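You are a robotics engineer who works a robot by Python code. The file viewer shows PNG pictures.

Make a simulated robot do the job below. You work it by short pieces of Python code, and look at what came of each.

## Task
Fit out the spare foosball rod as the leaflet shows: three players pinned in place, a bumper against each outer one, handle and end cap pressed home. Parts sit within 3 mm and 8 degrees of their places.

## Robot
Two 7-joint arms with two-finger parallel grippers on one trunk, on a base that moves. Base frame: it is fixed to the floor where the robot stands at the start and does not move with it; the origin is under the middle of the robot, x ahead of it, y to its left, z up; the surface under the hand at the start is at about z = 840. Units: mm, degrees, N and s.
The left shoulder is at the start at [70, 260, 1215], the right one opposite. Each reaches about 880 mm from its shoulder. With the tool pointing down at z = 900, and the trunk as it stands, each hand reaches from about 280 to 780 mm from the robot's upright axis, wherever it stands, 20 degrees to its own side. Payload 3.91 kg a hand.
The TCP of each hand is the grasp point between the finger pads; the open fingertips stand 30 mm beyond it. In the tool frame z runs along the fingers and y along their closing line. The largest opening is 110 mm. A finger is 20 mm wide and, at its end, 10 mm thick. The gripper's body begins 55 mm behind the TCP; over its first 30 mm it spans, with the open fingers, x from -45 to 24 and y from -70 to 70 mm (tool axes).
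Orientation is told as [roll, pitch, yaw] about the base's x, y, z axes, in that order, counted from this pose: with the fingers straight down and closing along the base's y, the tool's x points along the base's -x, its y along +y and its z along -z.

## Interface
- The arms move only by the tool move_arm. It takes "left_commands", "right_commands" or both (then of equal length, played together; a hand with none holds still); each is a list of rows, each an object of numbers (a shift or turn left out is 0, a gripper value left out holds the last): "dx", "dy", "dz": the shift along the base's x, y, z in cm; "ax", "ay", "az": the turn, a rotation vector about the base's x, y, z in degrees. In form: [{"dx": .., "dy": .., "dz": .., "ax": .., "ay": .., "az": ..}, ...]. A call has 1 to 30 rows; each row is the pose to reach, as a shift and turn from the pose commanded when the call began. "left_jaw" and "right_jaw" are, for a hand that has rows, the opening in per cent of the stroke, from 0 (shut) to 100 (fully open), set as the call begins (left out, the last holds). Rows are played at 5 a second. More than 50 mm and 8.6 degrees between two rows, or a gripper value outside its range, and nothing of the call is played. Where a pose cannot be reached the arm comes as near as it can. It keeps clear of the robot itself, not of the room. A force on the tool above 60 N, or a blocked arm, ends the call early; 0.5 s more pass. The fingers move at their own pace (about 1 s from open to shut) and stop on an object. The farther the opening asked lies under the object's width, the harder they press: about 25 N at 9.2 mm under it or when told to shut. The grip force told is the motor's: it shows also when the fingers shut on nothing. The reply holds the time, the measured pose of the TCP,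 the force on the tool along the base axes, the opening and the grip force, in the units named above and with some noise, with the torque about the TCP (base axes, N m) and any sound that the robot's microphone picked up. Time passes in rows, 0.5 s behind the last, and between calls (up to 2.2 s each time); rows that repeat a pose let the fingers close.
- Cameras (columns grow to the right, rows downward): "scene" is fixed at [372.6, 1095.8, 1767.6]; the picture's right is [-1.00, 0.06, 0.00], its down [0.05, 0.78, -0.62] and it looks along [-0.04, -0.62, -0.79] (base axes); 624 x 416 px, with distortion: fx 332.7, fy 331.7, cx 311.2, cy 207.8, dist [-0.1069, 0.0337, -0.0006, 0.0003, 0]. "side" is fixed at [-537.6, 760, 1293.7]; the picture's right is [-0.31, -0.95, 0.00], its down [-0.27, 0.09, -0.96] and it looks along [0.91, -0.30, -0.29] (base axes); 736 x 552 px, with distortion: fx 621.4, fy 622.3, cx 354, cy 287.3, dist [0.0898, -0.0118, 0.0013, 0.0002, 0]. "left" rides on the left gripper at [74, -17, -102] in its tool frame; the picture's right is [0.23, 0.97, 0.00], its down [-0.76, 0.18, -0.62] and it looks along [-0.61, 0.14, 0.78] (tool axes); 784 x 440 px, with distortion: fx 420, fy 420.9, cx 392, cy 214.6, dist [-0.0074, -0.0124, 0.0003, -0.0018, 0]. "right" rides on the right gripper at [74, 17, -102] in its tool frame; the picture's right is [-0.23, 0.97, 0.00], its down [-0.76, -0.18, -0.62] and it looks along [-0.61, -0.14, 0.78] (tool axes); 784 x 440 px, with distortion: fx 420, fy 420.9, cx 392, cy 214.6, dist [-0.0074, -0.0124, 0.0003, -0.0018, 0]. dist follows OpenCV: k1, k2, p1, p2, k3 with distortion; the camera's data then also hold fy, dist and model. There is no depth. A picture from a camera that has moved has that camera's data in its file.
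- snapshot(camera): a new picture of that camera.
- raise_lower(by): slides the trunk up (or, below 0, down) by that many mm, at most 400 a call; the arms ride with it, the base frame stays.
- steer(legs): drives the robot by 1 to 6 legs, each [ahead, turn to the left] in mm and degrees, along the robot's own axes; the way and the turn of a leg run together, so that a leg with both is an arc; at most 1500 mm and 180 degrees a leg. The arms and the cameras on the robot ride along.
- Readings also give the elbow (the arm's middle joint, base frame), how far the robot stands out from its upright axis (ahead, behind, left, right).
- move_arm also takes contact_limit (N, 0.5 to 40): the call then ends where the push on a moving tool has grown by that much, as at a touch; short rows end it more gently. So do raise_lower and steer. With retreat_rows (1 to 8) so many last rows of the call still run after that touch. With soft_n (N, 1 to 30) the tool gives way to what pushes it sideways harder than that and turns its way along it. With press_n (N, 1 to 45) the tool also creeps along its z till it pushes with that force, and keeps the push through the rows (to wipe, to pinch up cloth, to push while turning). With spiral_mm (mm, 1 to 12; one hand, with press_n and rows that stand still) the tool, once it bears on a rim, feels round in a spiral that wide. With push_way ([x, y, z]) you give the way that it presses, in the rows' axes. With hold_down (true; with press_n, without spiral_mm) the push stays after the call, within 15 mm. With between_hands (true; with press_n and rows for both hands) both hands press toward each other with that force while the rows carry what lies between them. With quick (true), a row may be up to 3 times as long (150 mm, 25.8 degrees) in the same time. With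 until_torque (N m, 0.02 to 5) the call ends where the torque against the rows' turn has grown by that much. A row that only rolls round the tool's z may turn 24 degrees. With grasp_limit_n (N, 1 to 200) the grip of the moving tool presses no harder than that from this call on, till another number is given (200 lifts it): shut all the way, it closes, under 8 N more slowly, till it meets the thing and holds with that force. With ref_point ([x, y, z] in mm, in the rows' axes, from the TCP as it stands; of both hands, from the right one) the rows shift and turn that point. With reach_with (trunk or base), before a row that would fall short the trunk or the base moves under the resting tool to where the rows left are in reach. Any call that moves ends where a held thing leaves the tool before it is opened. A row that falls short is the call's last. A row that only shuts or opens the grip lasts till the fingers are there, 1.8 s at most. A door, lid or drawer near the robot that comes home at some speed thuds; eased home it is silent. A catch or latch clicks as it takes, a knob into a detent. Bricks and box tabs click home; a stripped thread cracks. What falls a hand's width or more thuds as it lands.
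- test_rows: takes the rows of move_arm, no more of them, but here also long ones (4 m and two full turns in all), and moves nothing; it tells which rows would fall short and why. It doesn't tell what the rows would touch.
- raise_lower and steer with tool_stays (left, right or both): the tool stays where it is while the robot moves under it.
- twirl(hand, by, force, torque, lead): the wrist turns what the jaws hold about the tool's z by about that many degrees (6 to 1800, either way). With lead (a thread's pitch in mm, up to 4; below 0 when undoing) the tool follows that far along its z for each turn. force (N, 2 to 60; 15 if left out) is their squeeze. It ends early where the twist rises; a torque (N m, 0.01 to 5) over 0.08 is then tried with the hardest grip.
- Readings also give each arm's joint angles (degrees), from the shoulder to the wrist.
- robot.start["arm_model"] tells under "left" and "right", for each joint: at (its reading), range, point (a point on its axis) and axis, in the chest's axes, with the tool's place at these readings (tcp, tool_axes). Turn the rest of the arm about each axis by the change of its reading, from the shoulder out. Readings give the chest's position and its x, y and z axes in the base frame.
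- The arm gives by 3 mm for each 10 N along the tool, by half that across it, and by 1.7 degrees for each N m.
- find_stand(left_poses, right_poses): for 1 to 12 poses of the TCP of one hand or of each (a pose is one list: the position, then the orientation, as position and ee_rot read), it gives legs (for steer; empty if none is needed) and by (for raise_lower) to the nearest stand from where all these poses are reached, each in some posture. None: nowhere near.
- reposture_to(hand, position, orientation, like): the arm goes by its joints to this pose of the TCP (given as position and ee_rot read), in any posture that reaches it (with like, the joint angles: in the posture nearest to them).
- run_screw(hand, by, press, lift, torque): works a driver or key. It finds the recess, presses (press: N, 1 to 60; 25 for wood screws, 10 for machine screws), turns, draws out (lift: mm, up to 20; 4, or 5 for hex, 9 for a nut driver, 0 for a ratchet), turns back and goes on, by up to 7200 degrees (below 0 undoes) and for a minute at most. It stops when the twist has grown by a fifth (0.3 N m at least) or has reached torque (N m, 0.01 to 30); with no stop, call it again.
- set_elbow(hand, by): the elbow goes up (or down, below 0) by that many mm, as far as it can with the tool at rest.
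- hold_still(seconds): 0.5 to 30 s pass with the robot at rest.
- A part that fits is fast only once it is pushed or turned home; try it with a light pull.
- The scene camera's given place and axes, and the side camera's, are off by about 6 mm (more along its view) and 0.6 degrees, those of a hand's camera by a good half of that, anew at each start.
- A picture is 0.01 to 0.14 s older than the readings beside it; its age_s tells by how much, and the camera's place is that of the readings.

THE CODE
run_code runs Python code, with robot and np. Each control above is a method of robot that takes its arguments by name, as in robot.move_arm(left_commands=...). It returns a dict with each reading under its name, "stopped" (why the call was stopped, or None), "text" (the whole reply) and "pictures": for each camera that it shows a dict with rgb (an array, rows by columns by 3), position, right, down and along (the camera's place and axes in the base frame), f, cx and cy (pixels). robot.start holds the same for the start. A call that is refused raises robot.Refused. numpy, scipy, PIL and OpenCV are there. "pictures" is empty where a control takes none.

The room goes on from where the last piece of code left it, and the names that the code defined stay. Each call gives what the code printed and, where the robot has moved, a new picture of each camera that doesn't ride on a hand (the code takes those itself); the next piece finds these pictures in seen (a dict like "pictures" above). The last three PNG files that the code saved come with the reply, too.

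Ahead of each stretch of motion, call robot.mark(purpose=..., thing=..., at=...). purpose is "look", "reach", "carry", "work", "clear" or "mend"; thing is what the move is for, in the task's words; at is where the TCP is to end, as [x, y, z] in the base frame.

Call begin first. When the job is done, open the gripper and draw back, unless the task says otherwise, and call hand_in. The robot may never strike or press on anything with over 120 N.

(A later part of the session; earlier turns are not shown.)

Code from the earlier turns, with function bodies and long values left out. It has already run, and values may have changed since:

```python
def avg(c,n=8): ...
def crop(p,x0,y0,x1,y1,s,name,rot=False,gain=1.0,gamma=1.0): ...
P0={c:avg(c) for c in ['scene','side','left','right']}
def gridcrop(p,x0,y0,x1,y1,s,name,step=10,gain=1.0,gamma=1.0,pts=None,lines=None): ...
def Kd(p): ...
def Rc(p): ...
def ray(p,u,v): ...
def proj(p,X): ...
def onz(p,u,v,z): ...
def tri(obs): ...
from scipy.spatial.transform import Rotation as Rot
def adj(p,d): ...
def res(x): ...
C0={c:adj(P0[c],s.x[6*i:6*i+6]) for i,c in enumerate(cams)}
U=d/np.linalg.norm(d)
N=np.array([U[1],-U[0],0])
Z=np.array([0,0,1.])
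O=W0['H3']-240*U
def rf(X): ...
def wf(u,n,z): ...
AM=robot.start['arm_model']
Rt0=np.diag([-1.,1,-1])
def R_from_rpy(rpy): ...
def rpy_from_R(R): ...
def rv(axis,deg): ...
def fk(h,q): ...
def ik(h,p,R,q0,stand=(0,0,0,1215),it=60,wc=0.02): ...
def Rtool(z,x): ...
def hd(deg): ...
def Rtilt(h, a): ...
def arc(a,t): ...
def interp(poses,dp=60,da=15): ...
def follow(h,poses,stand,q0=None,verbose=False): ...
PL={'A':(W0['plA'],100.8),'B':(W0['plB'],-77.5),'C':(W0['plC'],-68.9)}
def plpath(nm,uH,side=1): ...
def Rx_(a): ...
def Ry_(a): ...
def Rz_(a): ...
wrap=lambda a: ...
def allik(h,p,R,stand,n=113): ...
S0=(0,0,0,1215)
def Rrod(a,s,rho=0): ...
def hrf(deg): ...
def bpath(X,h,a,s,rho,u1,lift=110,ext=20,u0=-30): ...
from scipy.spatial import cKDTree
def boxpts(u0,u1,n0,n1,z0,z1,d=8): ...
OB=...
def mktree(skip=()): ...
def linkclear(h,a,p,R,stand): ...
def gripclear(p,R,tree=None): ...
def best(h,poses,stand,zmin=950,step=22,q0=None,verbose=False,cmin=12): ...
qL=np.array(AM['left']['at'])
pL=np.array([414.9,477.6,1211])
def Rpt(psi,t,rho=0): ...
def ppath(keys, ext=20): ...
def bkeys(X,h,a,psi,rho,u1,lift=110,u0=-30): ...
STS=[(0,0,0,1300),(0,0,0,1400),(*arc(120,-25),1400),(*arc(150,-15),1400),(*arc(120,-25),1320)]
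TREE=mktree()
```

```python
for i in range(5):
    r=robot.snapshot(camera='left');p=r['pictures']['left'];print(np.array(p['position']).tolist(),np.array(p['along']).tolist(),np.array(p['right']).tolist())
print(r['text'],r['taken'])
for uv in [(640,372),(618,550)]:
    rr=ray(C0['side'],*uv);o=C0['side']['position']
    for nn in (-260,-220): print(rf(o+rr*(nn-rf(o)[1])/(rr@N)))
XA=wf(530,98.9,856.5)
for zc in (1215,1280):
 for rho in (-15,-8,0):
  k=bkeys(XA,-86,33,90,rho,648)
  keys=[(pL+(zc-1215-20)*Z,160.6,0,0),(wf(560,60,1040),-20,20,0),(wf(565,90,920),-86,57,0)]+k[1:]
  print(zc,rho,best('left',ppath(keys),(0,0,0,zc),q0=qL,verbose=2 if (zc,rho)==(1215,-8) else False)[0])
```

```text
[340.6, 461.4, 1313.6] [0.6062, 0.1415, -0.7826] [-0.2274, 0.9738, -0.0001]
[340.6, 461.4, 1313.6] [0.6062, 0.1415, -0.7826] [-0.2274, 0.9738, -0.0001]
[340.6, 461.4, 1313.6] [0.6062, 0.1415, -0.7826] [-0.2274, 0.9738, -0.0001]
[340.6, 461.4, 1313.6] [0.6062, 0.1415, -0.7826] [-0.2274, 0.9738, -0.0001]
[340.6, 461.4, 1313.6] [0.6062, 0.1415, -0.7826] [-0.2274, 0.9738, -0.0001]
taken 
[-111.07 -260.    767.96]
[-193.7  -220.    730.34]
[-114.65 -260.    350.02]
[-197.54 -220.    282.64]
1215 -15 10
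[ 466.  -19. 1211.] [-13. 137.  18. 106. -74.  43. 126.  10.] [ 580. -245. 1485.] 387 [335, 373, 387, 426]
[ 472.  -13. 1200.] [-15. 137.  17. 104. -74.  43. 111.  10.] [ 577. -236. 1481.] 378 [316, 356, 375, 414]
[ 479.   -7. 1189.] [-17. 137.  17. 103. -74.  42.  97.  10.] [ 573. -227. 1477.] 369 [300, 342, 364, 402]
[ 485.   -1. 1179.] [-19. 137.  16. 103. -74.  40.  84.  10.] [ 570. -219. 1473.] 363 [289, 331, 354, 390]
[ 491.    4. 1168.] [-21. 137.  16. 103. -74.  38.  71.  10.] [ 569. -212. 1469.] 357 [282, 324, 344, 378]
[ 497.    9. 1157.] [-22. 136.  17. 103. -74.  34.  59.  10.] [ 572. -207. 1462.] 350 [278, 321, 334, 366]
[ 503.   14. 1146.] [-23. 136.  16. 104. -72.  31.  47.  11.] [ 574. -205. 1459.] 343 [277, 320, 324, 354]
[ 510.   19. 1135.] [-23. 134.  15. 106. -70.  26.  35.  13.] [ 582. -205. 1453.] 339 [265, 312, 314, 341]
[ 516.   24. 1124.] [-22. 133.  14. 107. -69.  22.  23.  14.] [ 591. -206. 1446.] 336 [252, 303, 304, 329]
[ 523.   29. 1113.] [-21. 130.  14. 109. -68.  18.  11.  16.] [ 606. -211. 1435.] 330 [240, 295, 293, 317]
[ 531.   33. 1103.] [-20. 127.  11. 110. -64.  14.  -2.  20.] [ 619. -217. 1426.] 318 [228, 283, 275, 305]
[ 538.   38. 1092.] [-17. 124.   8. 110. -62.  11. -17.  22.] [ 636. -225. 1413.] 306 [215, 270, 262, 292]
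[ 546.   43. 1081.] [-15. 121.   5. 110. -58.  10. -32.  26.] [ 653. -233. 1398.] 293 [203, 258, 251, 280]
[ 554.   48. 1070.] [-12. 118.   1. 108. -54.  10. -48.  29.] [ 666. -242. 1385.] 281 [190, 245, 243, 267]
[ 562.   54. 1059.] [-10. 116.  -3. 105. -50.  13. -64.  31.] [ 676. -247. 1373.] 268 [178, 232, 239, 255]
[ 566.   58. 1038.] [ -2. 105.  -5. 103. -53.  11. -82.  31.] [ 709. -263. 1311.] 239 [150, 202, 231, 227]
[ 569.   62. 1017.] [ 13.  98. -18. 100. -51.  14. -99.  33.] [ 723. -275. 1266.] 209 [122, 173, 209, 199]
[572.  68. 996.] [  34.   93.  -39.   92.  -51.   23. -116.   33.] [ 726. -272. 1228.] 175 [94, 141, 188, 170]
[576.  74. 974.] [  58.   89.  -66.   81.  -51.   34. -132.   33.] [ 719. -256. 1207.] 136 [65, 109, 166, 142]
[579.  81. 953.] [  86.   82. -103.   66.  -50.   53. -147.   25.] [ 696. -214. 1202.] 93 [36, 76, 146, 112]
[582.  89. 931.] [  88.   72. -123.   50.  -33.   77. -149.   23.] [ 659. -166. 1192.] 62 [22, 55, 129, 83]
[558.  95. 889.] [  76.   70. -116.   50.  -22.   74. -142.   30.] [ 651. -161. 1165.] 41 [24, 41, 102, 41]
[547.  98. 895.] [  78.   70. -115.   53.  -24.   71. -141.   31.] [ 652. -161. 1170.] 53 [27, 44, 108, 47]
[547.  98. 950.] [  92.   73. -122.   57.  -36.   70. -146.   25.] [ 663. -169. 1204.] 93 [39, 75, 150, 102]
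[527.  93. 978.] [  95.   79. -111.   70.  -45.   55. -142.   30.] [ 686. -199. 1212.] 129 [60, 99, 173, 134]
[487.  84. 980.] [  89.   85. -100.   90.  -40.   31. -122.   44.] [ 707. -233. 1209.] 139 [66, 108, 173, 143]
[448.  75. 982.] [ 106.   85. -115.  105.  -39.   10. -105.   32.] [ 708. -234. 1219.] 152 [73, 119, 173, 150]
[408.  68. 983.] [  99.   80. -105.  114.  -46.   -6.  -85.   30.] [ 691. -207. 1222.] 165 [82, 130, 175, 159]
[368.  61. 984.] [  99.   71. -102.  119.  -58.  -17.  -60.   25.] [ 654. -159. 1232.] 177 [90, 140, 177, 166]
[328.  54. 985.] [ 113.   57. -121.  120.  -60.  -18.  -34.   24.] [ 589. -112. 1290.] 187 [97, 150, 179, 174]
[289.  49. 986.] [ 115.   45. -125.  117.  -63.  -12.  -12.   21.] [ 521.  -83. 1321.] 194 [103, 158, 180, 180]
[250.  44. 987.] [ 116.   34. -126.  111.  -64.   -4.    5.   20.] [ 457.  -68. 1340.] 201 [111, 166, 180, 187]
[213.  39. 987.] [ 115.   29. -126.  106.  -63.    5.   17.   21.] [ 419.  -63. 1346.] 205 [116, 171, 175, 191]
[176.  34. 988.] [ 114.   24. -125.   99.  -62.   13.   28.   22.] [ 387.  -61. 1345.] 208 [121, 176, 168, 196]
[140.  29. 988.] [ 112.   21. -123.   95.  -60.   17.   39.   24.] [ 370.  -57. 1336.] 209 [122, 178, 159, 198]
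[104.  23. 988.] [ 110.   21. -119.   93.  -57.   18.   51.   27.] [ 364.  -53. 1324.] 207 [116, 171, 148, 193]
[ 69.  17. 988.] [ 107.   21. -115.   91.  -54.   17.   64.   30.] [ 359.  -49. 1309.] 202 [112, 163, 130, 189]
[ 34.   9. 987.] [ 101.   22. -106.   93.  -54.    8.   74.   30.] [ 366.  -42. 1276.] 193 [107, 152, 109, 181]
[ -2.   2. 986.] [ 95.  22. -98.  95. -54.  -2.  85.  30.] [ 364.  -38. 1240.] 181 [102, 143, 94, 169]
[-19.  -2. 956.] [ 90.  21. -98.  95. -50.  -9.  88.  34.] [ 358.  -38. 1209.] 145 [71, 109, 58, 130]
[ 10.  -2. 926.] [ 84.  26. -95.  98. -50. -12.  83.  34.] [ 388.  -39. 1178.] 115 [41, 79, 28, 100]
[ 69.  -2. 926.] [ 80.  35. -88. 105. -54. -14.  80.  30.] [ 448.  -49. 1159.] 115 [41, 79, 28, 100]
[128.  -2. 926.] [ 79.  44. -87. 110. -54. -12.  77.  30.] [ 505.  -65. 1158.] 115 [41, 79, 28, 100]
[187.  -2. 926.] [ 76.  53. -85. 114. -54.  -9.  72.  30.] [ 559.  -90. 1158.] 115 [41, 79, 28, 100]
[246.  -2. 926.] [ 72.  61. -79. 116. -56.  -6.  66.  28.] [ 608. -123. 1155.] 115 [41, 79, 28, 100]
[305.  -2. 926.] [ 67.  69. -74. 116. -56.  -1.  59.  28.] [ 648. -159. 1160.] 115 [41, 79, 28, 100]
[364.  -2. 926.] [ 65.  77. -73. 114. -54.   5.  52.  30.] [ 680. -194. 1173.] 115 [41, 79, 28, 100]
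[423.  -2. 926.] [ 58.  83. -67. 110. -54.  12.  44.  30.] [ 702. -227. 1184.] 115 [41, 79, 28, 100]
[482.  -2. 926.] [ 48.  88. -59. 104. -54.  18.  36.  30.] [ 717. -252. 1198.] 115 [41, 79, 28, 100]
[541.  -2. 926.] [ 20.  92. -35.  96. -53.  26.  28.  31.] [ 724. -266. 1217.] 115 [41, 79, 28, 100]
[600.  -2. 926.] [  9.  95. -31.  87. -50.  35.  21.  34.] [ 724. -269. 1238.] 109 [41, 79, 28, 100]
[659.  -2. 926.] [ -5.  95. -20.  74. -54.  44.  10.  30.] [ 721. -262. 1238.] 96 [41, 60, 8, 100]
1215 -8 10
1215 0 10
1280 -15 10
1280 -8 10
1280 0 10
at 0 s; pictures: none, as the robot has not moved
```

```python
from scipy.ndimage import gaussian_filter1d
HE={}
for h,sg in (('left',1),('right',-1)):
    Rn=np.array([[0.2274*sg,0.9738,0],[-0.7621,0.1780*sg,-0.6225],[-0.6062,0.1415*sg,0.7826]]).T
    u_,_,vt=np.linalg.svd(Rn);HE[h]=(np.array([74.0,-17.3*sg,-102.0]),u_@vt)
def toolpose(p,h='left'):
    R=Rc(p)@HE[h][1].T; return np.array(p['position'])-R@HE[h][0],R
def now(h='left'): return toolpose(robot.snapshot(camera=h)['pictures'][h],h)
CMD={'left':now('left'),'right':now('right')}
print(CMD)
def ang(Ra,Rb): return np.degrees(np.linalg.norm(Rot.from_matrix(Ra@Rb.T).as_rotvec()))
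def timed(dense,v=45,w=8.2,ease=(1.5,2.0)):
    P=np.array([d[0] for d in dense]);Rs=Rot.from_matrix(np.array([d[1] for d in dense]))
    c=np.r_[0,np.maximum(np.linalg.norm(np.diff(P,axis=0),axis=1)/v,np.degrees((Rs[1:]*Rs[:-1].inv()).magnitude())/w)+1e-9].cumsum()
    L=c[-1];n=max(1,int(np.ceil(L)))
    while True:
        t=np.arange(n)+0.5;sp=np.minimum(1,np.minimum(t/max(ease[0],1e-3),(n-t)/max(ease[1],1e-3)))
        if sp.sum()>=L:break
        n+=1
    s=np.minimum(sp.cumsum()/sp.sum()*L,L)
    from scipy.spatial.transform import Slerp
    Ri=Slerp(c,Rs)(s).as_matrix();Pi=np.array([np.interp(s,c,P[:,i]) for i in range(3)]).T
    return list(zip(Pi,Ri))
def kdense(keys,ext=0,sm=12,M=40):
    K=np.array([np.r_[k[0],k[1:]] for k in keys],float)
    D=np.vstack([K[i]+(K[i+1]-K[i])*np.linspace(0,1,M,endpoint=False)[:,None] for i in range(len(K)-1)]+[K[-1:]])
    if sm and len(K)>2:
        pad=4*sm;E=np.vstack([2*D[0]-D[pad:0:-1],D,2*D[-1]-D[-2:-pad-2:-1]]);D=gaussian_filter1d(E,sm,axis=0,truncate=3.9)[pad:-pad]
    out=[]
    for d in D: R=Rpt(*d[3:6]);out.append((d[:3]-ext*R[:,2],R))
    return out
def rows_of(poses,base):
    p0,R0=base;rows=[]
    for p,R in poses:
        d=(p-p0)/10;w=np.degrees(Rot.from_matrix(R@R0.T).as_rotvec())
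        rows.append(dict(dx=float(d[0]),dy=float(d[1]),dz=float(d[2]),ax=float(w[0]),ay=float(w[1]),az=float(w[2])))
    return rows
LAST=None
def rep(r,h='left'):
    p,R=now(h)
    print('t',r['t'],'stopped',r['stopped'],'| tcp(u,n,z)',rf(p),'err',(p-CMD[h][0])@np.array([U,N,Z]).T,round(ang(R,CMD[h][1]),2),'| F(u,n,z)',np.array(r[h+'_ft_force'])@np.array([U,N,Z]).T,'T',np.array(r[h+'_ft_torque'])@np.array([U,N,Z]).T,'open',r[h+'_opening'],r[h+'_grasp_force'],'q',r[h+'_joint angles'],'chest z',r['chest position'][2])
    extra=[l for l in r['text'].split('\n') if not l.startswith(('left_','right_','t:','trunk travel','robot x','stands out','chest '))]
    if extra: print('   ',extra)
def play(poses,h='left',jaw=None,**kw):
    global LAST
    assert len(poses)<=30,len(poses)
    a={h+'_commands':rows_of(poses,CMD[h])}
    if jaw is not None:a[h+'_jaw']=float(jaw)/110*100
    r=robot.move_arm(**a,**kw);LAST=r
    CMD[h]=poses[-1] if not(r['stopped'] or 'soft_n' in kw or 'press_n' in kw) else now(h)
    rep(r,h);return r
def test(poses,h='left'):
    if len(poses)>30: poses=[poses[int(round(i))] for i in np.linspace(0,len(poses)-1,30)]
    r=robot.test_rows(**{h+'_commands':rows_of(poses,CMD[h])});print(r['text']);return r
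def mark(purpose,thing,at): robot.mark(purpose=purpose,thing=thing,at=[float(round(x,1)) for x in at])
aB=33
RA=Rpt(-86,90-aB)
k0=(CMD['left'][0]-20*Z,160.6,0,0)
k1=(wf(520,30,1110),50,0,0)
k2=(wf(545,70,1000),-40,28,0)
k3=(XA-45*RA[:,2]+8*Z,-86,90-aB,0)
k4=(XA,-86,90-aB,0)
seg1=timed(kdense([k0,k1],20));seg2=timed(kdense([k1,k2],20));seg3=timed(kdense([k2,(k3[0]+35*Z,-80,52,0),k3],20))
print(len(seg1),len(seg2),len(seg3))
print([gripclear(*p) for p in seg3])
car=timed(kdense([k4,(XA+100*Z,-86,90-aB,0),(wf(-30,0,975),90,-aB,-8),(wf(-30,0,909),90,-aB,-8),(wf(648,0,909),90,-aB,-8)],20,sm=0))
r=test(seg1+seg2+seg3+car)
```

```text
{'left': (array([ 414.6 ,  478.69, 1211.6 ]), array([[-1., -0.,  0.],
       [-0.,  1., -0.],
       [-0., -0., -1.]])), 'right': (array([ 455.75,  -29.51, 1215.94]), array([[-1., -0.,  0.],
       [-0.,  1., -0.],
       [-0., -0., -1.]]))}
16 14 9
[[122, 174, 207, 199], [105, 155, 195, 182], [88, 136, 182, 165], [70, 116, 170, 147], [52, 96, 157, 129], [34, 76, 145, 110], [21, 57, 131, 87], [23, 44, 116, 62], [25, 43, 110, 52]]
left hand would fall short: row 10, 11, 12, 13, 14, 15, 16, 17, 18, 19, 20, 21, 22, 23, 24, 25, 26 (row 10: joint 5, 7 at its end (1 is at the shoulder); short by 9.0 mm and 101.0 degrees; another posture of the arm reaches the last pose; with reach_with the robot looks for a place from which the rows are in reach)
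at 0 s; pictures: scene, side
```

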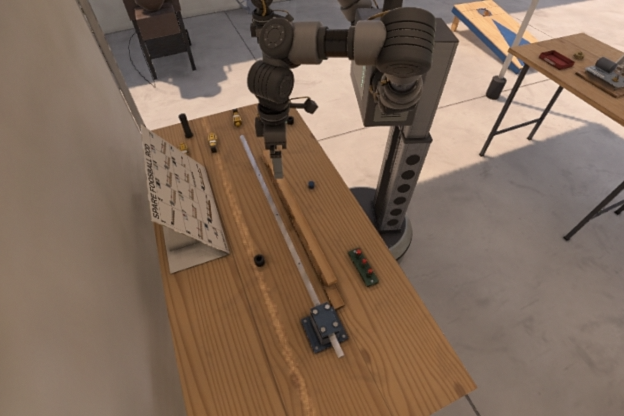

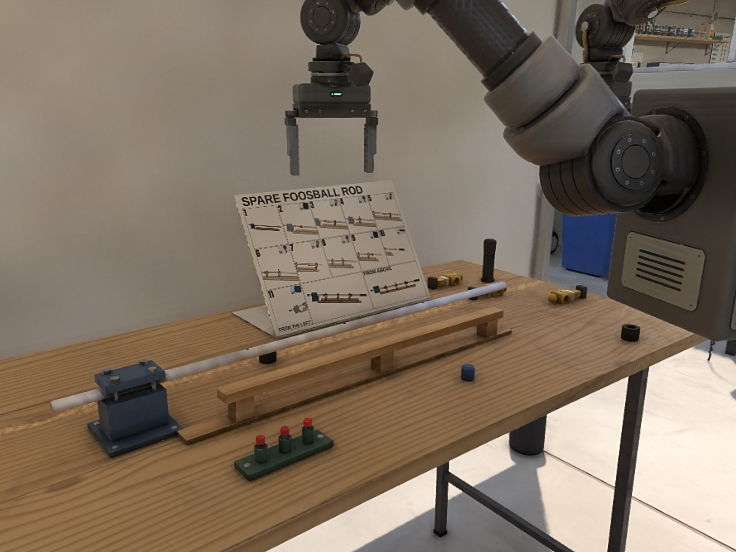

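```python
def rows_of(poses,base):
    p0,R0=base;rows=[];prev=np.zeros(3)
    for p,R in poses:
        d=(p-p0)/10;w=np.degrees(Rot.from_matrix(R@R0.T).as_rotvec());n=np.linalg.norm(w)
        if n>1e-6:
            w2=w*(n-360)/n
            if np.linalg.norm(w2-prev)<np.linalg.norm(w-prev): w=w2
        prev=w
        rows.append(dict(dx=float(d[0]),dy=float(d[1]),dz=float(d[2]),ax=float(w[0]),ay=float(w[1]),az=float(w[2])))
    return rows
r=test(seg1+seg2+seg3)
r=test(seg1+seg2+seg3+car)
print(r.keys())
```

```text
left hand would fall short: row 29, 30 (row 29: joint 1 at its end (1 is at the shoulder); short by 25.0 mm and 12.0 degrees; another posture of the arm reaches the last pose; with reach_with the robot looks for a place from which the rows are in reach)
left hand would fall short: row 14, 15, 16, 20, 21, 22, 23, 24, 25, 26 (row 14: joint 1 at its end (1 is at the shoulder); short by 24.0 mm and 13.0 degrees; another posture of the arm reaches the last pose; with reach_with the robot looks for a place from which the rows are in reach)
dict_keys(['stopped', 'text', 'left hand would fall short', 'pictures'])
at 0 s; pictures: scene, side
```

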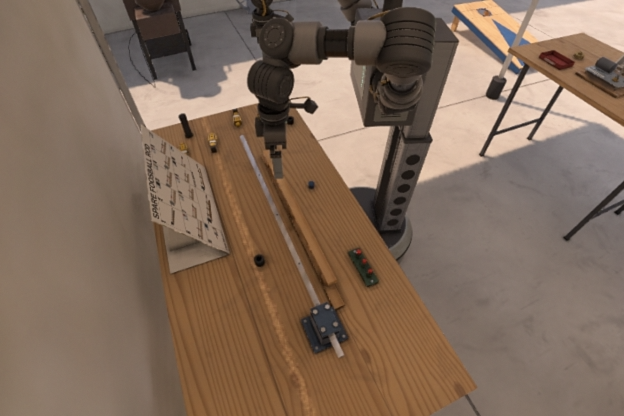

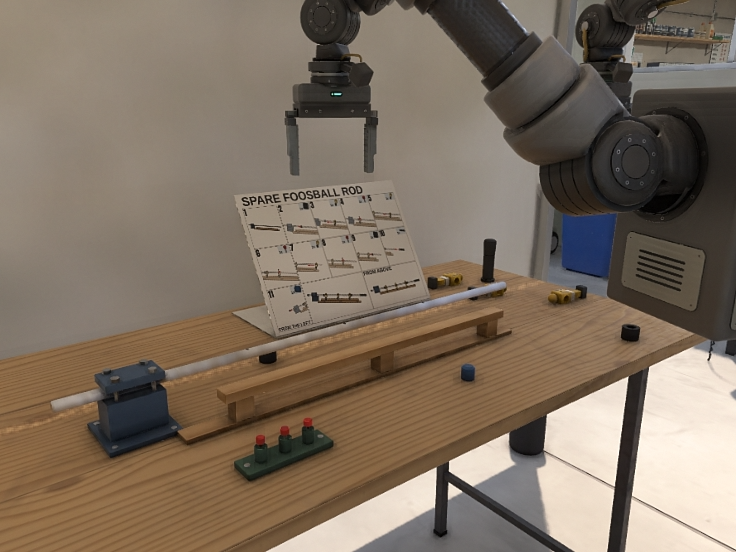

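```python
STAND=S0
def fkw(h,q,st):
    x,R,pts,ax=fk(h,q);Rb=rv([0,0,1],st[2]);o=np.array([st[0],st[1],st[3]]);return Rb@x+o,Rb@R,pts@Rb.T+o
k1=(wf(525,35,1080),10,8,0)
p1,R1=kdense([k1,k1],20)[0]
a=allik('left',p1,R1,S0);a=a[(a[:,0]>60)&(a[:,2]<-60)];print(np.round(a[::4]))
q1=a[np.argmin(np.abs(a[:,2]+115))][:7];print(q1)
for f in np.linspace(0,1,9):
    x,R,pts=fkw('left',qL+(q1-qL)*f,S0);print(np.round(rf(x)),np.round(rf(pts[3])),gripclear(x,R))
```

```text
[[ 149.   65. -143.  103.  -84.   15.  -32.    0.  182.  595. 1354.]]
[ 148.96   64.95 -142.75  103.11  -84.     14.75  -31.56]
[ 466.  -19. 1211.] [ 578. -247. 1487.] [335, 373, 387, 426]
[ 572.  -48. 1204.] [ 654. -317. 1452.] [338, 395, 379, 412]
[ 628.  -76. 1150.] [ 710. -358. 1385.] [268, 321, 314, 350]
[ 627.  -84. 1080.] [ 739. -361. 1308.] [194, 240, 230, 273]
[ 587.  -70. 1024.] [ 743. -328. 1246.] [141, 187, 152, 216]
[534. -45. 999.] [ 728. -276. 1219.] [120, 162, 115, 188]
[ 495.  -16. 1004.] [ 702. -224. 1233.] [124, 169, 127, 196]
[ 489.   12. 1037.] [ 675. -194. 1283.] [162, 218, 196, 238]
[ 525.   32. 1100.] [ 654. -200. 1354.] [231, 287, 245, 308]
at 0 s; pictures: none, as the robot has not moved
```

```python
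Mm=np.diag([1.,-1,1])
def mirror(poses,st):
    Rb=rv([0,0,1],st[2]);o=np.array([st[0],st[1],st[3]-1215])
    return [(Mm@Rb.T@(p-o),Mm@Rb.T@R@Mm) for p,R in poses]
def mtest(keys,st,ext=0,lab=''):
    Rb=rv([0,0,1],st[2]);o=np.array([st[0],st[1],st[3]-1215])
    ks=[(Rb@np.array([456,30,1216.-ext])+o,160.6+st[2],0,0)]+keys
    L=np.array([max(np.linalg.norm(b[0]-a[0])/130,abs(b[1]-a[1])/35,abs(b[2]-a[2])/25,1) for a,b in zip(ks[:-1],ks[1:])])
    n=np.ceil(L).astype(int)
    while n.sum()>30: n[np.argmax(n)]-=1
    ps=[];ends=n.cumsum()
    for a,b,m in zip(ks[:-1],ks[1:],n):
        for i in range(1,m+1):
            k=[x+(y-x)*i/m for x,y in zip(a,b)];R=Rpt(*k[1:]);ps.append((k[0]-ext*R[:,2],R))
    try: t=robot.test_rows(right_commands=rows_of(mirror(ps,st),CMD['right']))['text']
    except robot.Refused as e: t='REFUSED '+str(e)
    print(lab,ends.tolist(),t[:170])
def plkeys(nm,uH,uP):
    X,a=PL[nm];p=X-35*hd(a);p[2]=862;ps=a-19.4
    return [(p+80*Z,ps,0,0),(p,ps,0,0),(p+60*Z,ps,0,0),(wf(-40,-35,919),0,0,0),(wf(uH,-35,919),0,0,0),(wf(uH,-35,990),0,0,0),(wf(uP,-191,950),0,0,0),(wf(uP,-191,897),0,0,0),(wf(uP,-191,980),0,0,0),(wf(uH,0,980),0,0,0),(wf(uH,0,945),0,0,0),(wf(-60,100,1000),-90,0,0)]
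for st in [(*arc(120,-25),1400),(*arc(150,-15),1400),(*arc(135,-20),1425),(*arc(100,-30),1400)]:
    print(np.round(st))
    for nm,uH,uP in (('A',620,708),('B',430,672),('C',240,636)): mtest(plkeys(nm,uH,uP),st,0,nm)
print('bumper A')
for zc in (1215,1280):
    mtest([k1,k2,k3,k4]+bkeys(XA,-86,33,90,-8,648)[2:],(0,0,0,zc),20)
```

```text
[ 116.  -26.  -25. 1400.]
A [4, 5, 6, 9, 15, 16, 18, 19, 20, 22, 23, 29] right hand would fall short: row 2, 3, 4, 5, 6, 7, 8, 9, 10, 11, 12, 13, 14, 15, 16, 17, 18, 19, 20, 21, 22, 23, 24, 25, 26, 27, 28 (row 2: joint 3, 7 at its end (1 is at
B [7, 8, 9, 12, 16, 17, 20, 21, 22, 25, 26, 30] right hand would fall short: row 1, 2, 3, 4, 5, 6 (row 1: joint 3, 7 at its end (1 is at the shoulder); short by 39.0 mm and 16.0 degrees; another posture of the arm reac
C [7, 8, 9, 12, 15, 16, 20, 21, 22, 26, 27, 30] right hand would fall short: row 1, 2, 3, 4, 5, 6 (row 1: joint 3, 7 at its end (1 is at the shoulder); short by 46.0 mm and 17.0 degrees; another posture of the arm reac
[ 148.  -20.  -15. 1400.]
A [4, 5, 6, 9, 15, 16, 18, 19, 20, 22, 23, 29] right hand would fall short: row 2, 3, 4, 5, 6, 7, 8, 9, 10, 11, 12, 13, 14, 15, 16, 17, 18, 19, 20, 21, 22, 23, 24, 25, 26, 27 (row 2: joint 3, 7 at its end (1 is at the
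B [7, 8, 9, 12, 16, 17, 20, 21, 22, 25, 26, 30] right hand would fall short: row 1, 2, 3, 4, 5, 6 (row 1: joint 3, 7 at its end (1 is at the shoulder); short by 35.0 mm and 17.0 degrees; another posture of the arm reac
C [7, 8, 9, 12, 15, 16, 20, 21, 22, 26, 27, 30] right hand would fall short: row 1, 2, 3, 4, 5, 6 (row 1: joint 3, 7 at its end (1 is at the shoulder); short by 41.0 mm and 17.0 degrees; another posture of the arm reac
[ 132.  -23.  -20. 1425.]
A [4, 5, 6, 9, 15, 16, 18, 19, 20, 22, 23, 29] right hand would fall short: row 2, 3, 4, 5, 6, 7, 8, 9, 10, 11, 12, 13, 14, 15, 16, 17, 18, 19, 20, 21, 22, 23, 24, 25, 26, 27 (row 2: joint 3, 7 at its end (1 is at the
B [7, 8, 9, 12, 16, 17, 20, 21, 22, 25, 26, 30] right hand would fall short: row 1, 2, 3, 4, 5, 6 (row 1: joint 3, 7 at its end (1 is at the shoulder); short by 38.0 mm and 16.0 degrees; another posture of the arm reac
C [7, 8, 9, 12, 15, 16, 20, 21, 22, 26, 27, 30] right hand would fall short: row 1, 2, 3, 4, 5, 6 (row 1: joint 3, 7 at its end (1 is at the shoulder); short by 45.0 mm and 17.0 degrees; another posture of the arm reac
[  95.  -26.  -30. 1400.]
A [4, 5, 6, 9, 15, 16, 18, 19, 20, 22, 23, 29] right hand would fall short: row 2, 3, 4, 5, 6, 7, 8, 9, 10, 11, 12, 13, 14, 15, 16, 17, 18, 19, 20, 21, 22, 23, 24, 25, 26, 27, 28, 29 (row 2: joint 3, 7 at its end (1 i
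B [7, 8, 9, 12, 16, 17, 20, 21, 22, 25, 26, 30] right hand would fall short: row 1, 2, 3, 4, 5, 6 (row 1: joint 3, 7 at its end (1 is at the shoulder); short by 41.0 mm and 16.0 degrees; another posture of the arm reac
C [7, 8, 9, 12, 15, 16, 20, 21, 22, 26, 27, 30] right hand would fall short: row 1, 2, 3, 4, 5, 6 (row 1: joint 3, 7 at its end (1 is at the shoulder); short by 49.0 mm and 17.0 degrees; another posture of the arm reac
bumper A
 [5, 7, 9, 10, 11, 17, 18, 24] right hand would fall short: row 1, 2, 3, 4, 5, 6, 7 (row 1: joint 3, 7 at its end (1 is at the shoulder); short by 62.0 mm and 17.0 degrees; another posture of the arm r
 [5, 7, 9, 10, 11, 17, 18, 24] right hand would fall short: row 1, 2, 3, 4, 5, 6, 7 (row 1: joint 3, 7 at its end (1 is at the shoulder); short by 64.0 mm and 17.0 degrees; another posture of the arm r
at 0 s; pictures: scene, side
```

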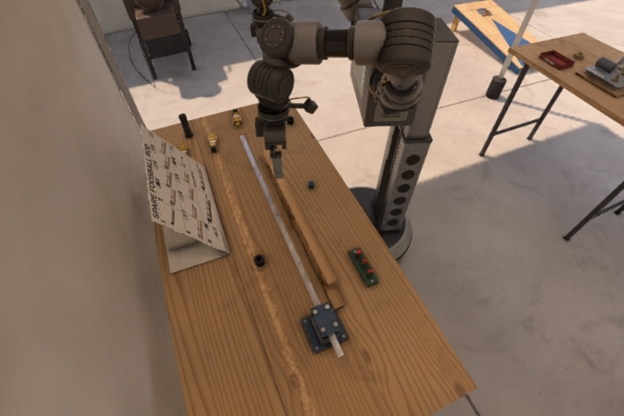

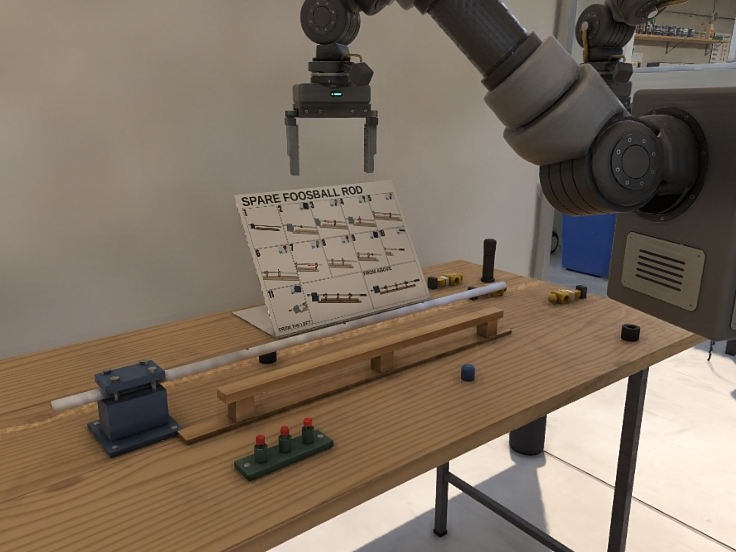

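```python
def mtest(keys,st,ext=0,lab=''):
    Rb=rv([0,0,1],st[2]);o=np.array([st[0],st[1],st[3]-1215])
    ks=[(Rb@np.array([456,30,1216.-ext])+o,-199.4+st[2],0,0)]+keys
    L=np.array([max(np.linalg.norm(b[0]-a[0])/130,abs(b[1]-a[1])/45,abs(b[2]-a[2])/25,1) for a,b in zip(ks[:-1],ks[1:])])
    n=np.ceil(L).astype(int)
    while n.sum()>30: n[np.argmax(n)]-=1
    ps=[];ends=n.cumsum()
    for a,b,m in zip(ks[:-1],ks[1:],n):
        for i in range(1,m+1):
            k=[x+(y-x)*i/m for x,y in zip(a,b)];R=Rpt(*k[1:]);ps.append((k[0]-ext*R[:,2],R))
    try: t=robot.test_rows(right_commands=rows_of(mirror(ps,st),CMD['right']))['text']
    except robot.Refused as e: t='REFUSED '+str(e)
    print(lab,ends.tolist(),t.replace('right hand would fall short','SHORT').replace('(1 is at the shoulder)','')[:170])
for st in [(*arc(120,-25),1400),(*arc(150,-15),1400),(*arc(135,-20),1425),(*arc(100,-30),1400)]:
    print(np.round(st))
    for nm,uH,uP in (('A',620,708),('B',430,672),('C',240,636)): mtest(plkeys(nm,uH,uP),st,0,nm)
print('bumper A')
for zc in (1215,1280):
    mtest([k1,k2,k3,k4]+bkeys(XA,-86,33,90,-8,648)[2:],(0,0,0,zc),20)
```

```text
[ 116.  -26.  -25. 1400.]
A [6, 7, 8, 10, 16, 17, 19, 20, 21, 23, 24, 30] every row is in reach
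B [5, 6, 7, 10, 14, 15, 18, 19, 20, 23, 24, 28] every row is in reach
C [5, 6, 7, 10, 13, 14, 18, 19, 20, 24, 25, 28] every row is in reach
[ 148.  -20.  -15. 1400.]
A [6, 7, 8, 10, 16, 17, 19, 20, 21, 23, 24, 30] every row is in reach
B [4, 5, 6, 9, 13, 14, 17, 18, 19, 22, 23, 27] every row is in reach
C [5, 6, 7, 10, 13, 14, 18, 19, 20, 24, 25, 28] every row is in reach
[ 132.  -23.  -20. 1425.]
A [6, 7, 8, 10, 16, 17, 19, 20, 21, 23, 24, 30] every row is in reach
B [5, 6, 7, 10, 14, 15, 18, 19, 20, 23, 24, 28] every row is in reach
C [5, 6, 7, 10, 13, 14, 18, 19, 20, 24, 25, 28] every row is in reach
[  95.  -26.  -30. 1400.]
A [6, 7, 8, 10, 16, 17, 19, 20, 21, 23, 24, 30] every row is in reach
B [5, 6, 7, 10, 14, 15, 18, 19, 20, 23, 24, 28] every row is in reach
C [5, 6, 7, 10, 13, 14, 18, 19, 20, 24, 25, 28] every row is in reach
bumper A
 [5, 7, 9, 10, 11, 16, 17, 23] every row is in reach
 [5, 7, 9, 10, 11, 16, 17, 23] every row is in reach
at 0 s; pictures: scene, side
```

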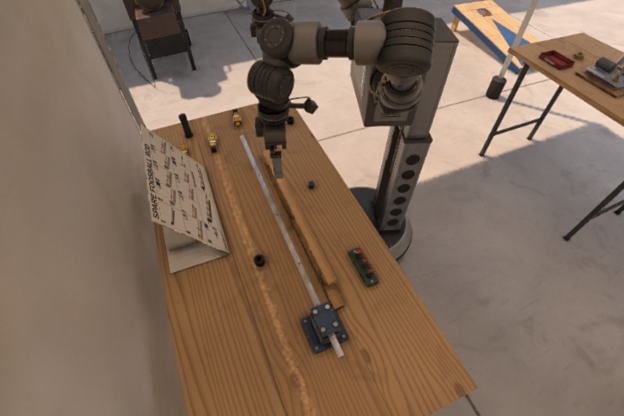

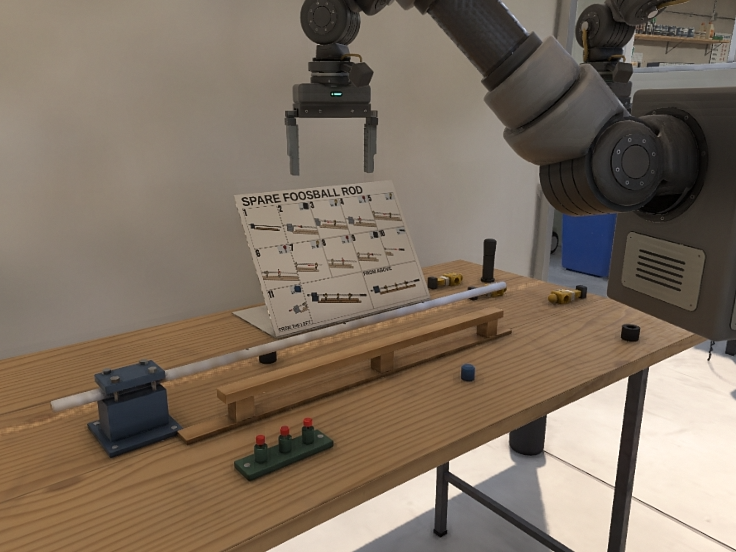

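```python
for kk in [(wf(540,60,1030),-35,25,0),(wf(540,50,1060),-30,25,0),(wf(540,60,1040),-50,30,0)]:
    p1,R1=kdense([kk,kk],20)[0]
    a=allik('left',p1,R1,S0);a=a[(a[:,0]>40)&(a[:,2]<-40)&(a[:,1]<90)];print(np.round(a[::3]))
    q1=a[np.argmin(np.abs(a[:,2]+120))][:7];print(q1)
    for f in np.linspace(0,1,9):
        x,R,pts=fkw('left',qL+(q1-qL)*f,S0);print('  ',np.round(rf(x)),np.round(rf(pts[3])),gripclear(x,R))
```

```text
[[  69.   85.  -50.  102.  -84.    2.  -89.    0.  128.  635. 1214.]
 [ 106.   86.  -91.  102.  -80.    4.  -88.    4.  123.  636. 1230.]
 [ 144.   85. -132.  103.  -75.    6.  -87.    9.  118.  635. 1246.]]
[ 133.81   85.84 -121.2   102.78  -76.5     5.07  -87.71]
   [ 466.  -19. 1211.] [ 578. -247. 1487.] [335, 373, 387, 426]
   [ 564.  -37. 1220.] [ 641. -315. 1466.] [357, 412, 392, 430]
   [ 633.  -62. 1192.] [ 692. -365. 1418.] [318, 367, 341, 395]
   [ 665.  -75. 1139.] [ 727. -389. 1354.] [263, 309, 277, 334]
   [ 661.  -69. 1082.] [ 746. -385. 1290.] [208, 249, 207, 269]
   [ 632.  -46. 1038.] [ 749. -358. 1240.] [157, 194, 150, 220]
   [ 592.  -13. 1018.] [ 741. -317. 1214.] [127, 184, 160, 198]
   [ 559.   22. 1022.] [ 727. -275. 1215.] [124, 182, 193, 199]
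   [ 545.   53. 1048.] [ 713. -245. 1241.] [162, 215, 233, 239]
[[ 128.   86. -108.  106.  -84.    4.  -80.    0.  119.  636. 1242.]
 [ 158.   84. -141.  106.  -80.    6.  -79.    4.  113.  635. 1258.]]
[ 140.82   85.73 -121.83  105.86  -82.5     4.46  -79.95]
   [ 466.  -19. 1211.] [ 578. -247. 1487.] [335, 373, 387, 426]
   [ 565.  -41. 1223.] [ 642. -319. 1466.] [360, 415, 395, 432]
   [ 634.  -69. 1195.] [ 694. -371. 1416.] [320, 371, 347, 398]
   [ 664.  -83. 1142.] [ 730. -395. 1349.] [266, 313, 283, 338]
   [ 657.  -76. 1087.] [ 747. -389. 1284.] [216, 256, 214, 275]
   [ 625.  -52. 1048.] [ 750. -359. 1234.] [172, 207, 160, 230]
   [ 586.  -19. 1034.] [ 741. -316. 1211.] [145, 200, 175, 215]
   [ 554.   14. 1045.] [ 727. -275. 1217.] [150, 208, 213, 223]
   [ 544.   43. 1078.] [ 714. -248. 1247.] [192, 245, 258, 269]
[[  69.   87.  -51.   97.  -80.   12. -108.    4.  115.  637. 1218.]
 [ 137.   88. -123.   98.  -75.   14. -107.    9.  110.  637. 1233.]]
[ 137.19   87.72 -123.24   97.68  -75.     13.68 -107.22]
   [ 466.  -19. 1211.] [ 578. -247. 1487.] [335, 373, 387, 426]
   [ 563.  -38. 1225.] [ 641. -317. 1467.] [360, 415, 395, 434]
   [ 634.  -63. 1200.] [ 692. -370. 1419.] [325, 373, 344, 402]
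   [ 668.  -76. 1149.] [ 728. -395. 1354.] [272, 316, 280, 341]
   [ 666.  -70. 1093.] [ 747. -392. 1289.] [212, 252, 209, 274]
   [ 637.  -46. 1050.] [ 751. -366. 1238.] [153, 193, 155, 225]
   [ 598.  -12. 1029.] [ 744. -326. 1210.] [131, 185, 170, 199]
   [ 564.   22. 1033.] [ 731. -284. 1210.] [124, 181, 204, 201]
   [ 548.   54. 1057.] [ 717. -254. 1234.] [166, 217, 244, 243]
at 0 s; pictures: none, as the robot has not moved
```

```python
k2=(wf(545,65,1020),-55,36,0)
p1,R1=kdense([k2,k2],20)[0]
a=allik('left',p1,R1,S0);a=a[(a[:,0]>40)&(a[:,2]<-40)&(a[:,1]<90)];print(np.round(a))
q1=a[np.argmin(np.abs(a[:,2]+110))][:7]
print(min(min(gripclear(*fkw('left',qL+(q1-qL)*f,S0)[:2])) for f in np.linspace(0,1,21)))
mark('reach','bumper',p1)
r=robot.reposture_to(hand='left',position=p1.tolist(),orientation=rpy_from_R(R1).tolist(),like=q1.tolist())
CMD['left']=(p1,R1);rep(r)
READ=[]
def logread(r): READ.append((np.array(r['left_position']),np.array(r['left_ee_rot']),now()))
logread(r);print(READ[-1][0],READ[-1][2][0],READ[-1][1],rpy_from_R(READ[-1][2][1]))
V={'0':P0['left']}
V['1']=avg('left',4)
gridcrop(V['1'],0,0,784,440,2,'a.png',step=20,gain=1.3)
```

```text
[]
Traceback (most recent call last):
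  File "code26", line 5, in <module>
    q1=a[np.argmin(np.abs(a[:,2]+110))][:7]
         ~~~~~~~~~^^^^^^^^^^^^^^^^^^^^
ValueError: attempt to get argmin of an empty sequence
at 0 s; pictures: none, as the robot has not moved
```

```python
for kk in [k2,(wf(530,65,1020),-55,36,0),(wf(530,70,1000),-60,42,0),(wf(520,70,1010),-45,30,0)]:
    p1,R1=kdense([kk,kk],20)[0]
    a=allik('left',p1,R1,S0,n=337);a=a[a[:,2]<-20];a=a[np.argsort(a[:,0])];print(kk[1:],np.round(a[::max(1,len(a)//8)]))
```

```text
(-55, 36, 0) [[ -50.  147.  -59.   94.   70.   17.  -63.    0.  312.  489. 1397.]
 [ -42.  143.  -53.   96.   58.   22.  -68.    4.  278.  507. 1415.]
 [ -35.  139.  -47.   98.   44.   26.  -73.    8.  243.  525. 1424.]
 [ -29.  135.  -42.   99.   32.   28.  -78.   12.  210.  544. 1424.]
 [ -22.  130.  -37.  100.   18.   30.  -83.   17.  179.  562. 1417.]
 [ -16.  125.  -32.  100.    6.   31.  -88.   22.  152.  580. 1402.]
 [ -11.  119.  -28.  100.   -7.   30.  -93.   28.  128.  597. 1380.]
 [  -5.  114.  -23.   99.  -20.   30.  -99.   33.  110.  611. 1353.]
 [  55.   91.  -47.   95.  -66.   19. -116.   18.   95.  639. 1223.]]
(-55, 36, 0) [[ -46.  147.  -55.   97.   64.   18.  -66.    0.  301.  488. 1412.]
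 [ -40.  143.  -50.   99.   53.   22.  -70.    4.  272.  504. 1424.]
 [ -34.  140.  -45.  100.   42.   24.  -74.    7.  243.  521. 1429.]
 [ -29.  136.  -40.  101.   30.   26.  -78.   11.  214.  539. 1428.]
 [ -24.  131.  -36.  101.   20.   28.  -82.   16.  187.  556. 1422.]
 [ -19.  127.  -32.  102.    8.   28.  -86.   20.  163.  572. 1410.]
 [ -14.  122.  -28.  102.   -2.   29.  -90.   25.  142.  588. 1392.]
 [  -9.  117.  -24.  102.  -14.   28.  -94.   30.  124.  602. 1370.]]
(-60, 42, 0) [[ -60.  145.  -60.   88.   84.   11.  -64.    0.  332.  499. 1350.]
 [ -50.  141.  -52.   91.   69.   19.  -69.    6.  295.  519. 1376.]
 [ -42.  136.  -45.   94.   54.   25.  -75.   11.  256.  541. 1390.]
 [ -34.  130.  -39.   95.   39.   29.  -81.   17.  218.  561. 1392.]
 [ -26.  125.  -34.   97.   24.   31.  -87.   22.  183.  580. 1384.]
 [ -19.  119.  -29.   97.    9.   33.  -93.   28.  152.  598. 1367.]
 [ -12.  113.  -25.   97.   -6.   33. -100.   34.  126.  613. 1342.]
 [  -5.  107.  -21.   97.  -21.   32. -106.   40.  107.  626. 1310.]
 [  98.   91.  -96.   93.  -56.   24. -121.   28.   93.  639. 1215.]]
(-45, 30, 0) [[ -38.  147.  -44.  104.   38.   16.  -64.    0.  275.  485. 1442.]
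 [ -34.  144.  -40.  105.   30.   17.  -66.    3.  253.  501. 1444.]
 [ -30.  140.  -36.  105.   22.   18.  -69.    7.  232.  517. 1443.]
 [ -27.  136.  -33.  106.   14.   19.  -72.   11.  212.  533. 1437.]
 [ -24.  133.  -29.  106.    6.   19.  -74.   14.  193.  549. 1429.]
 [ -21.  129.  -25.  106.   -2.   19.  -77.   18.  175.  564. 1417.]
 [ -18.  125.  -21.  106.  -10.   19.  -80.   22.  160.  578. 1402.]
 [  54.   86.  -40.  101.  -74.    6. -100.   10.  123.  636. 1205.]
 [ 134.   87. -128.  102.  -66.    9.  -98.   18.  117.  636. 1234.]]
at 0 s; pictures: none, as the robot has not moved
```

```python
for kk in [(wf(530,100,1030),-60,40,0),(wf(520,105,1030),-50,35,0),(wf(515,100,1030),-70,40,0),(wf(525,110,1020),-45,30,0),(wf(530,110,1020),-70,48,0)]:
    p1,R1=kdense([kk,kk],20)[0]
    a=allik('left',p1,R1,S0,n=673);a=a[(a[:,2]<-60)&(a[:,0]>60)];a=a[np.argsort(a[:,0])];print(rf(kk[0]),kk[1:]);print(np.round(a[::max(1,len(a)//4)]))
    q1=a[np.argmin(np.abs(a[:,2]+115))][:7]
    tr=[fkw('left',qL+(q1-qL)*f,S0) for f in np.linspace(0,1,21)]
    print(' clear',min(min(gripclear(*t[:2])) for t in tr),'zmin',min(t[0][2] for t in tr))
```

```text
[ 530.  100. 1030.] (-60, 40, 0)
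[[  73.   84.  -61.   84.  -70.   22. -125.   14.  136.  634. 1210.]
 [  92.   85.  -84.   85.  -66.   24. -124.   18.  133.  634. 1221.]
 [ 115.   85. -109.   86.  -63.   26. -122.   21.  130.  634. 1232.]
 [ 133.   84. -130.   86.  -59.   28. -120.   17.  128.  634. 1242.]
 [ 145.   83. -146.   87.  -55.   29. -119.    1.  127.  634. 1252.]]
 clear 103 zmin 1026.056545734369
[ 520.  105. 1030.] (-50, 35, 0)
[[  75.   83.  -61.   90.  -72.   12. -111.   12.  142.  633. 1211.]
 [  95.   84.  -85.   91.  -68.   14. -109.   16.  138.  633. 1224.]
 [ 118.   84. -111.   92.  -64.   16. -108.   20.  136.  633. 1237.]
 [ 135.   83. -132.   93.  -60.   17. -106.   15.  133.  633. 1250.]
 [ 147.   81. -146.   93.  -56.   19. -105.    1.  132.  631. 1263.]]
 clear 107 zmin 1022.4476718907805
[ 515.  100. 1030.] (-70, 40, 0)
[[  76.   79.  -60.   76.  -80.   25. -139.    4.  169.  626. 1206.]
 [  93.   80.  -84.   78.  -73.   29. -136.   11.  163.  628. 1223.]
 [ 112.   81. -108.   80.  -66.   33. -133.   18.  158.  628. 1240.]
 [ 128.   79. -130.   82.  -59.   36. -129.   17.  155.  628. 1257.]
 [ 140.   78. -146.   83.  -53.   38. -126.    1.  153.  626. 1273.]]
 clear 95 zmin 1021.0061202904784
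[ 525.  110. 1020.] (-45, 30, 0)
[[  76.   80.  -61.   89.  -77.    6. -106.    7.  160.  629. 1208.]
 [  96.   82.  -85.   90.  -72.    9. -105.   12.  155.  630. 1226.]
 [ 117.   81. -110.   91.  -66.   12. -103.   18.  151.  630. 1244.]
 [ 133.   80. -131.   92.  -61.   14. -101.   16.  149.  628. 1261.]
 [ 144.   78. -146.   93.  -56.   16.  -98.    1.  148.  626. 1278.]]
 clear 102 zmin 1009.7156199770727
[ 530.  110. 1020.] (-70, 48, 0)
[[  70.   80.  -60.   70.  -73.   35. -144.   11.  162.  628. 1198.]
 [  86.   82.  -82.   72.  -66.   38. -140.   18.  156.  630. 1214.]
 [ 105.   82. -106.   74.  -58.   41. -136.   26.  151.  631. 1228.]
 [ 122.   81. -129.   76.  -51.   44. -132.   18.  148.  630. 1242.]
 [ 135.   80. -146.   78.  -44.   46. -128.    1.  147.  630. 1255.]]
 clear 84 zmin 1016.9809379316073
at 0 s; pictures: none, as the robot has not moved
```

```python
k2=(wf(525,110,1015),-52,36,0)
p1,R1=kdense([k2,k2],20)[0]
a=allik('left',p1,R1,S0,n=673);a=a[(a[:,2]<-60)&(a[:,0]>60)]
q1=a[np.argmin(np.abs(a[:,2]+112))][:7];print(q1)
mark('reach','bumper',p1)
r=robot.reposture_to(hand='left',position=p1.tolist(),orientation=rpy_from_R(R1).tolist(),like=q1.tolist())
CMD['left']=(p1,R1);rep(r)
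READ=[]
def logread(r): READ.append((np.array(r['left_position']),np.array(r['left_ee_rot']),now()))
logread(r);print(READ[-1][0],READ[-1][2][0],READ[-1][1],rpy_from_R(READ[-1][2][1]))
V={'0':P0['left']}
V['1']=avg('left',4)
gridcrop(V['1'],0,0,784,440,2,'a.png',step=20,gain=1.3)
```

```text
[ 115.63   83.86 -112.09   89.38  -60.25   18.04 -111.51]
t 4.8 stopped None | tcp(u,n,z) [ 535.81  102.55 1031.21] err [ 1.55 -0.21  0.03] 0.36 | F(u,n,z) [-0.84 -0.62  0.1 ] T [ 0.01  0.   -0.03] open 110.2 0.2 q [108.0, 83.9, -103.4, 88.9, -61.7, 17.5, -112.2] chest z 1216.0
[ 508.1  583.7 1031.2] [ 506.41  584.03 1031.21] [  0.2  35.8 147.4] [  0.1   35.66 147.41]
at 5 s; pictures: scene, side, a.png
```

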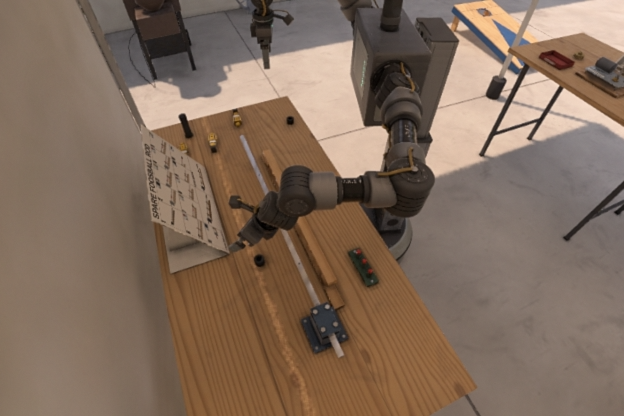

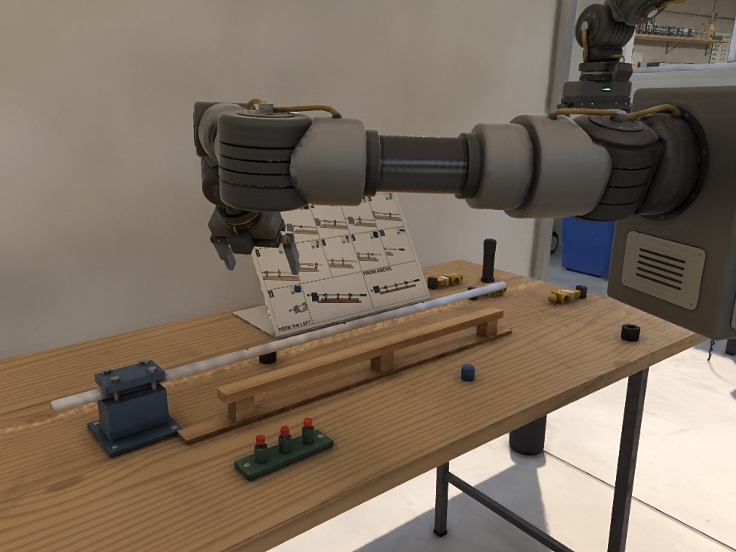

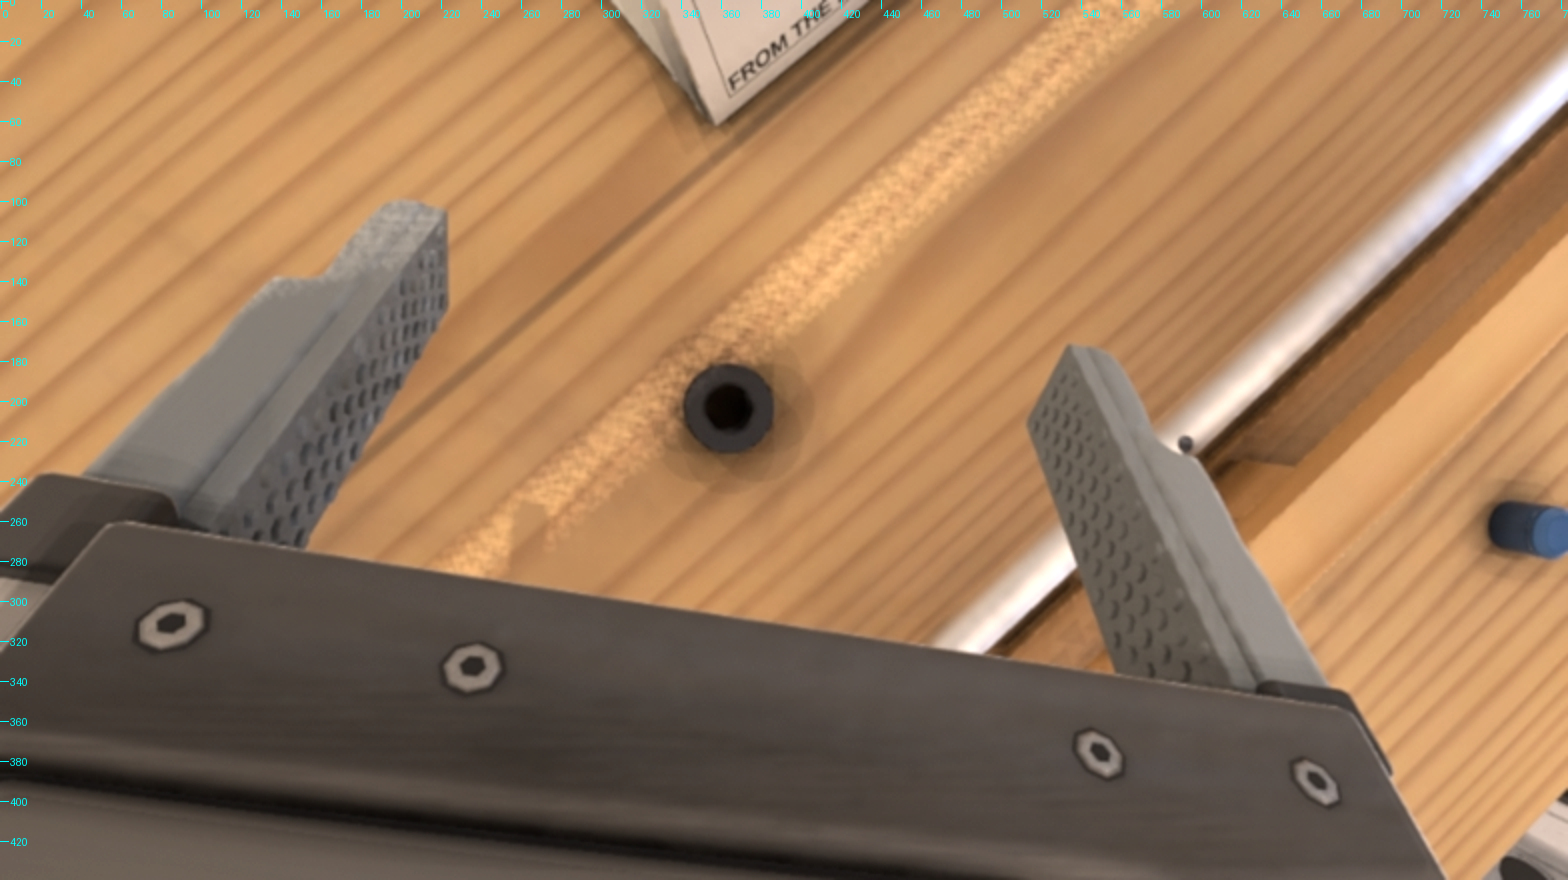

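```python
def camtool(d=np.zeros(6),h='left'):
    p=dict(P0[h]);p['position']=HE[h][0];p['right'],p['down'],p['along']=HE[h][1].T;return adj(p,d)
ct=camtool()
F=[(10,-55.05,30),(-10,-55.05,30),(10,55.05,30),(-10,55.05,30),(10,-55.05,0),(-10,-55.05,0),(10,55.05,0),(-10,55.05,0)]
pp=proj(ct,F);print(pp)
gridcrop(V['1'],120,85,260,285,6,'a.png',gain=1.4,pts=pp)
gridcrop(V['1'],490,150,640,350,6,'b.png',gain=1.4,pts=pp)
gridcrop(V['1'],325,165,405,245,12,'c.png',gain=2,gamma=0.7,step=5)
```

```text
[[234.43  91.31]
 [234.35 144.33]
 [545.58 158.09]
 [522.82 201.14]
 [201.77 135.05]
 [204.85 193.83]
 [573.45 208.62]
 [544.49 254.52]]
at 5 s; pictures: a.png, b.png, c.png
```

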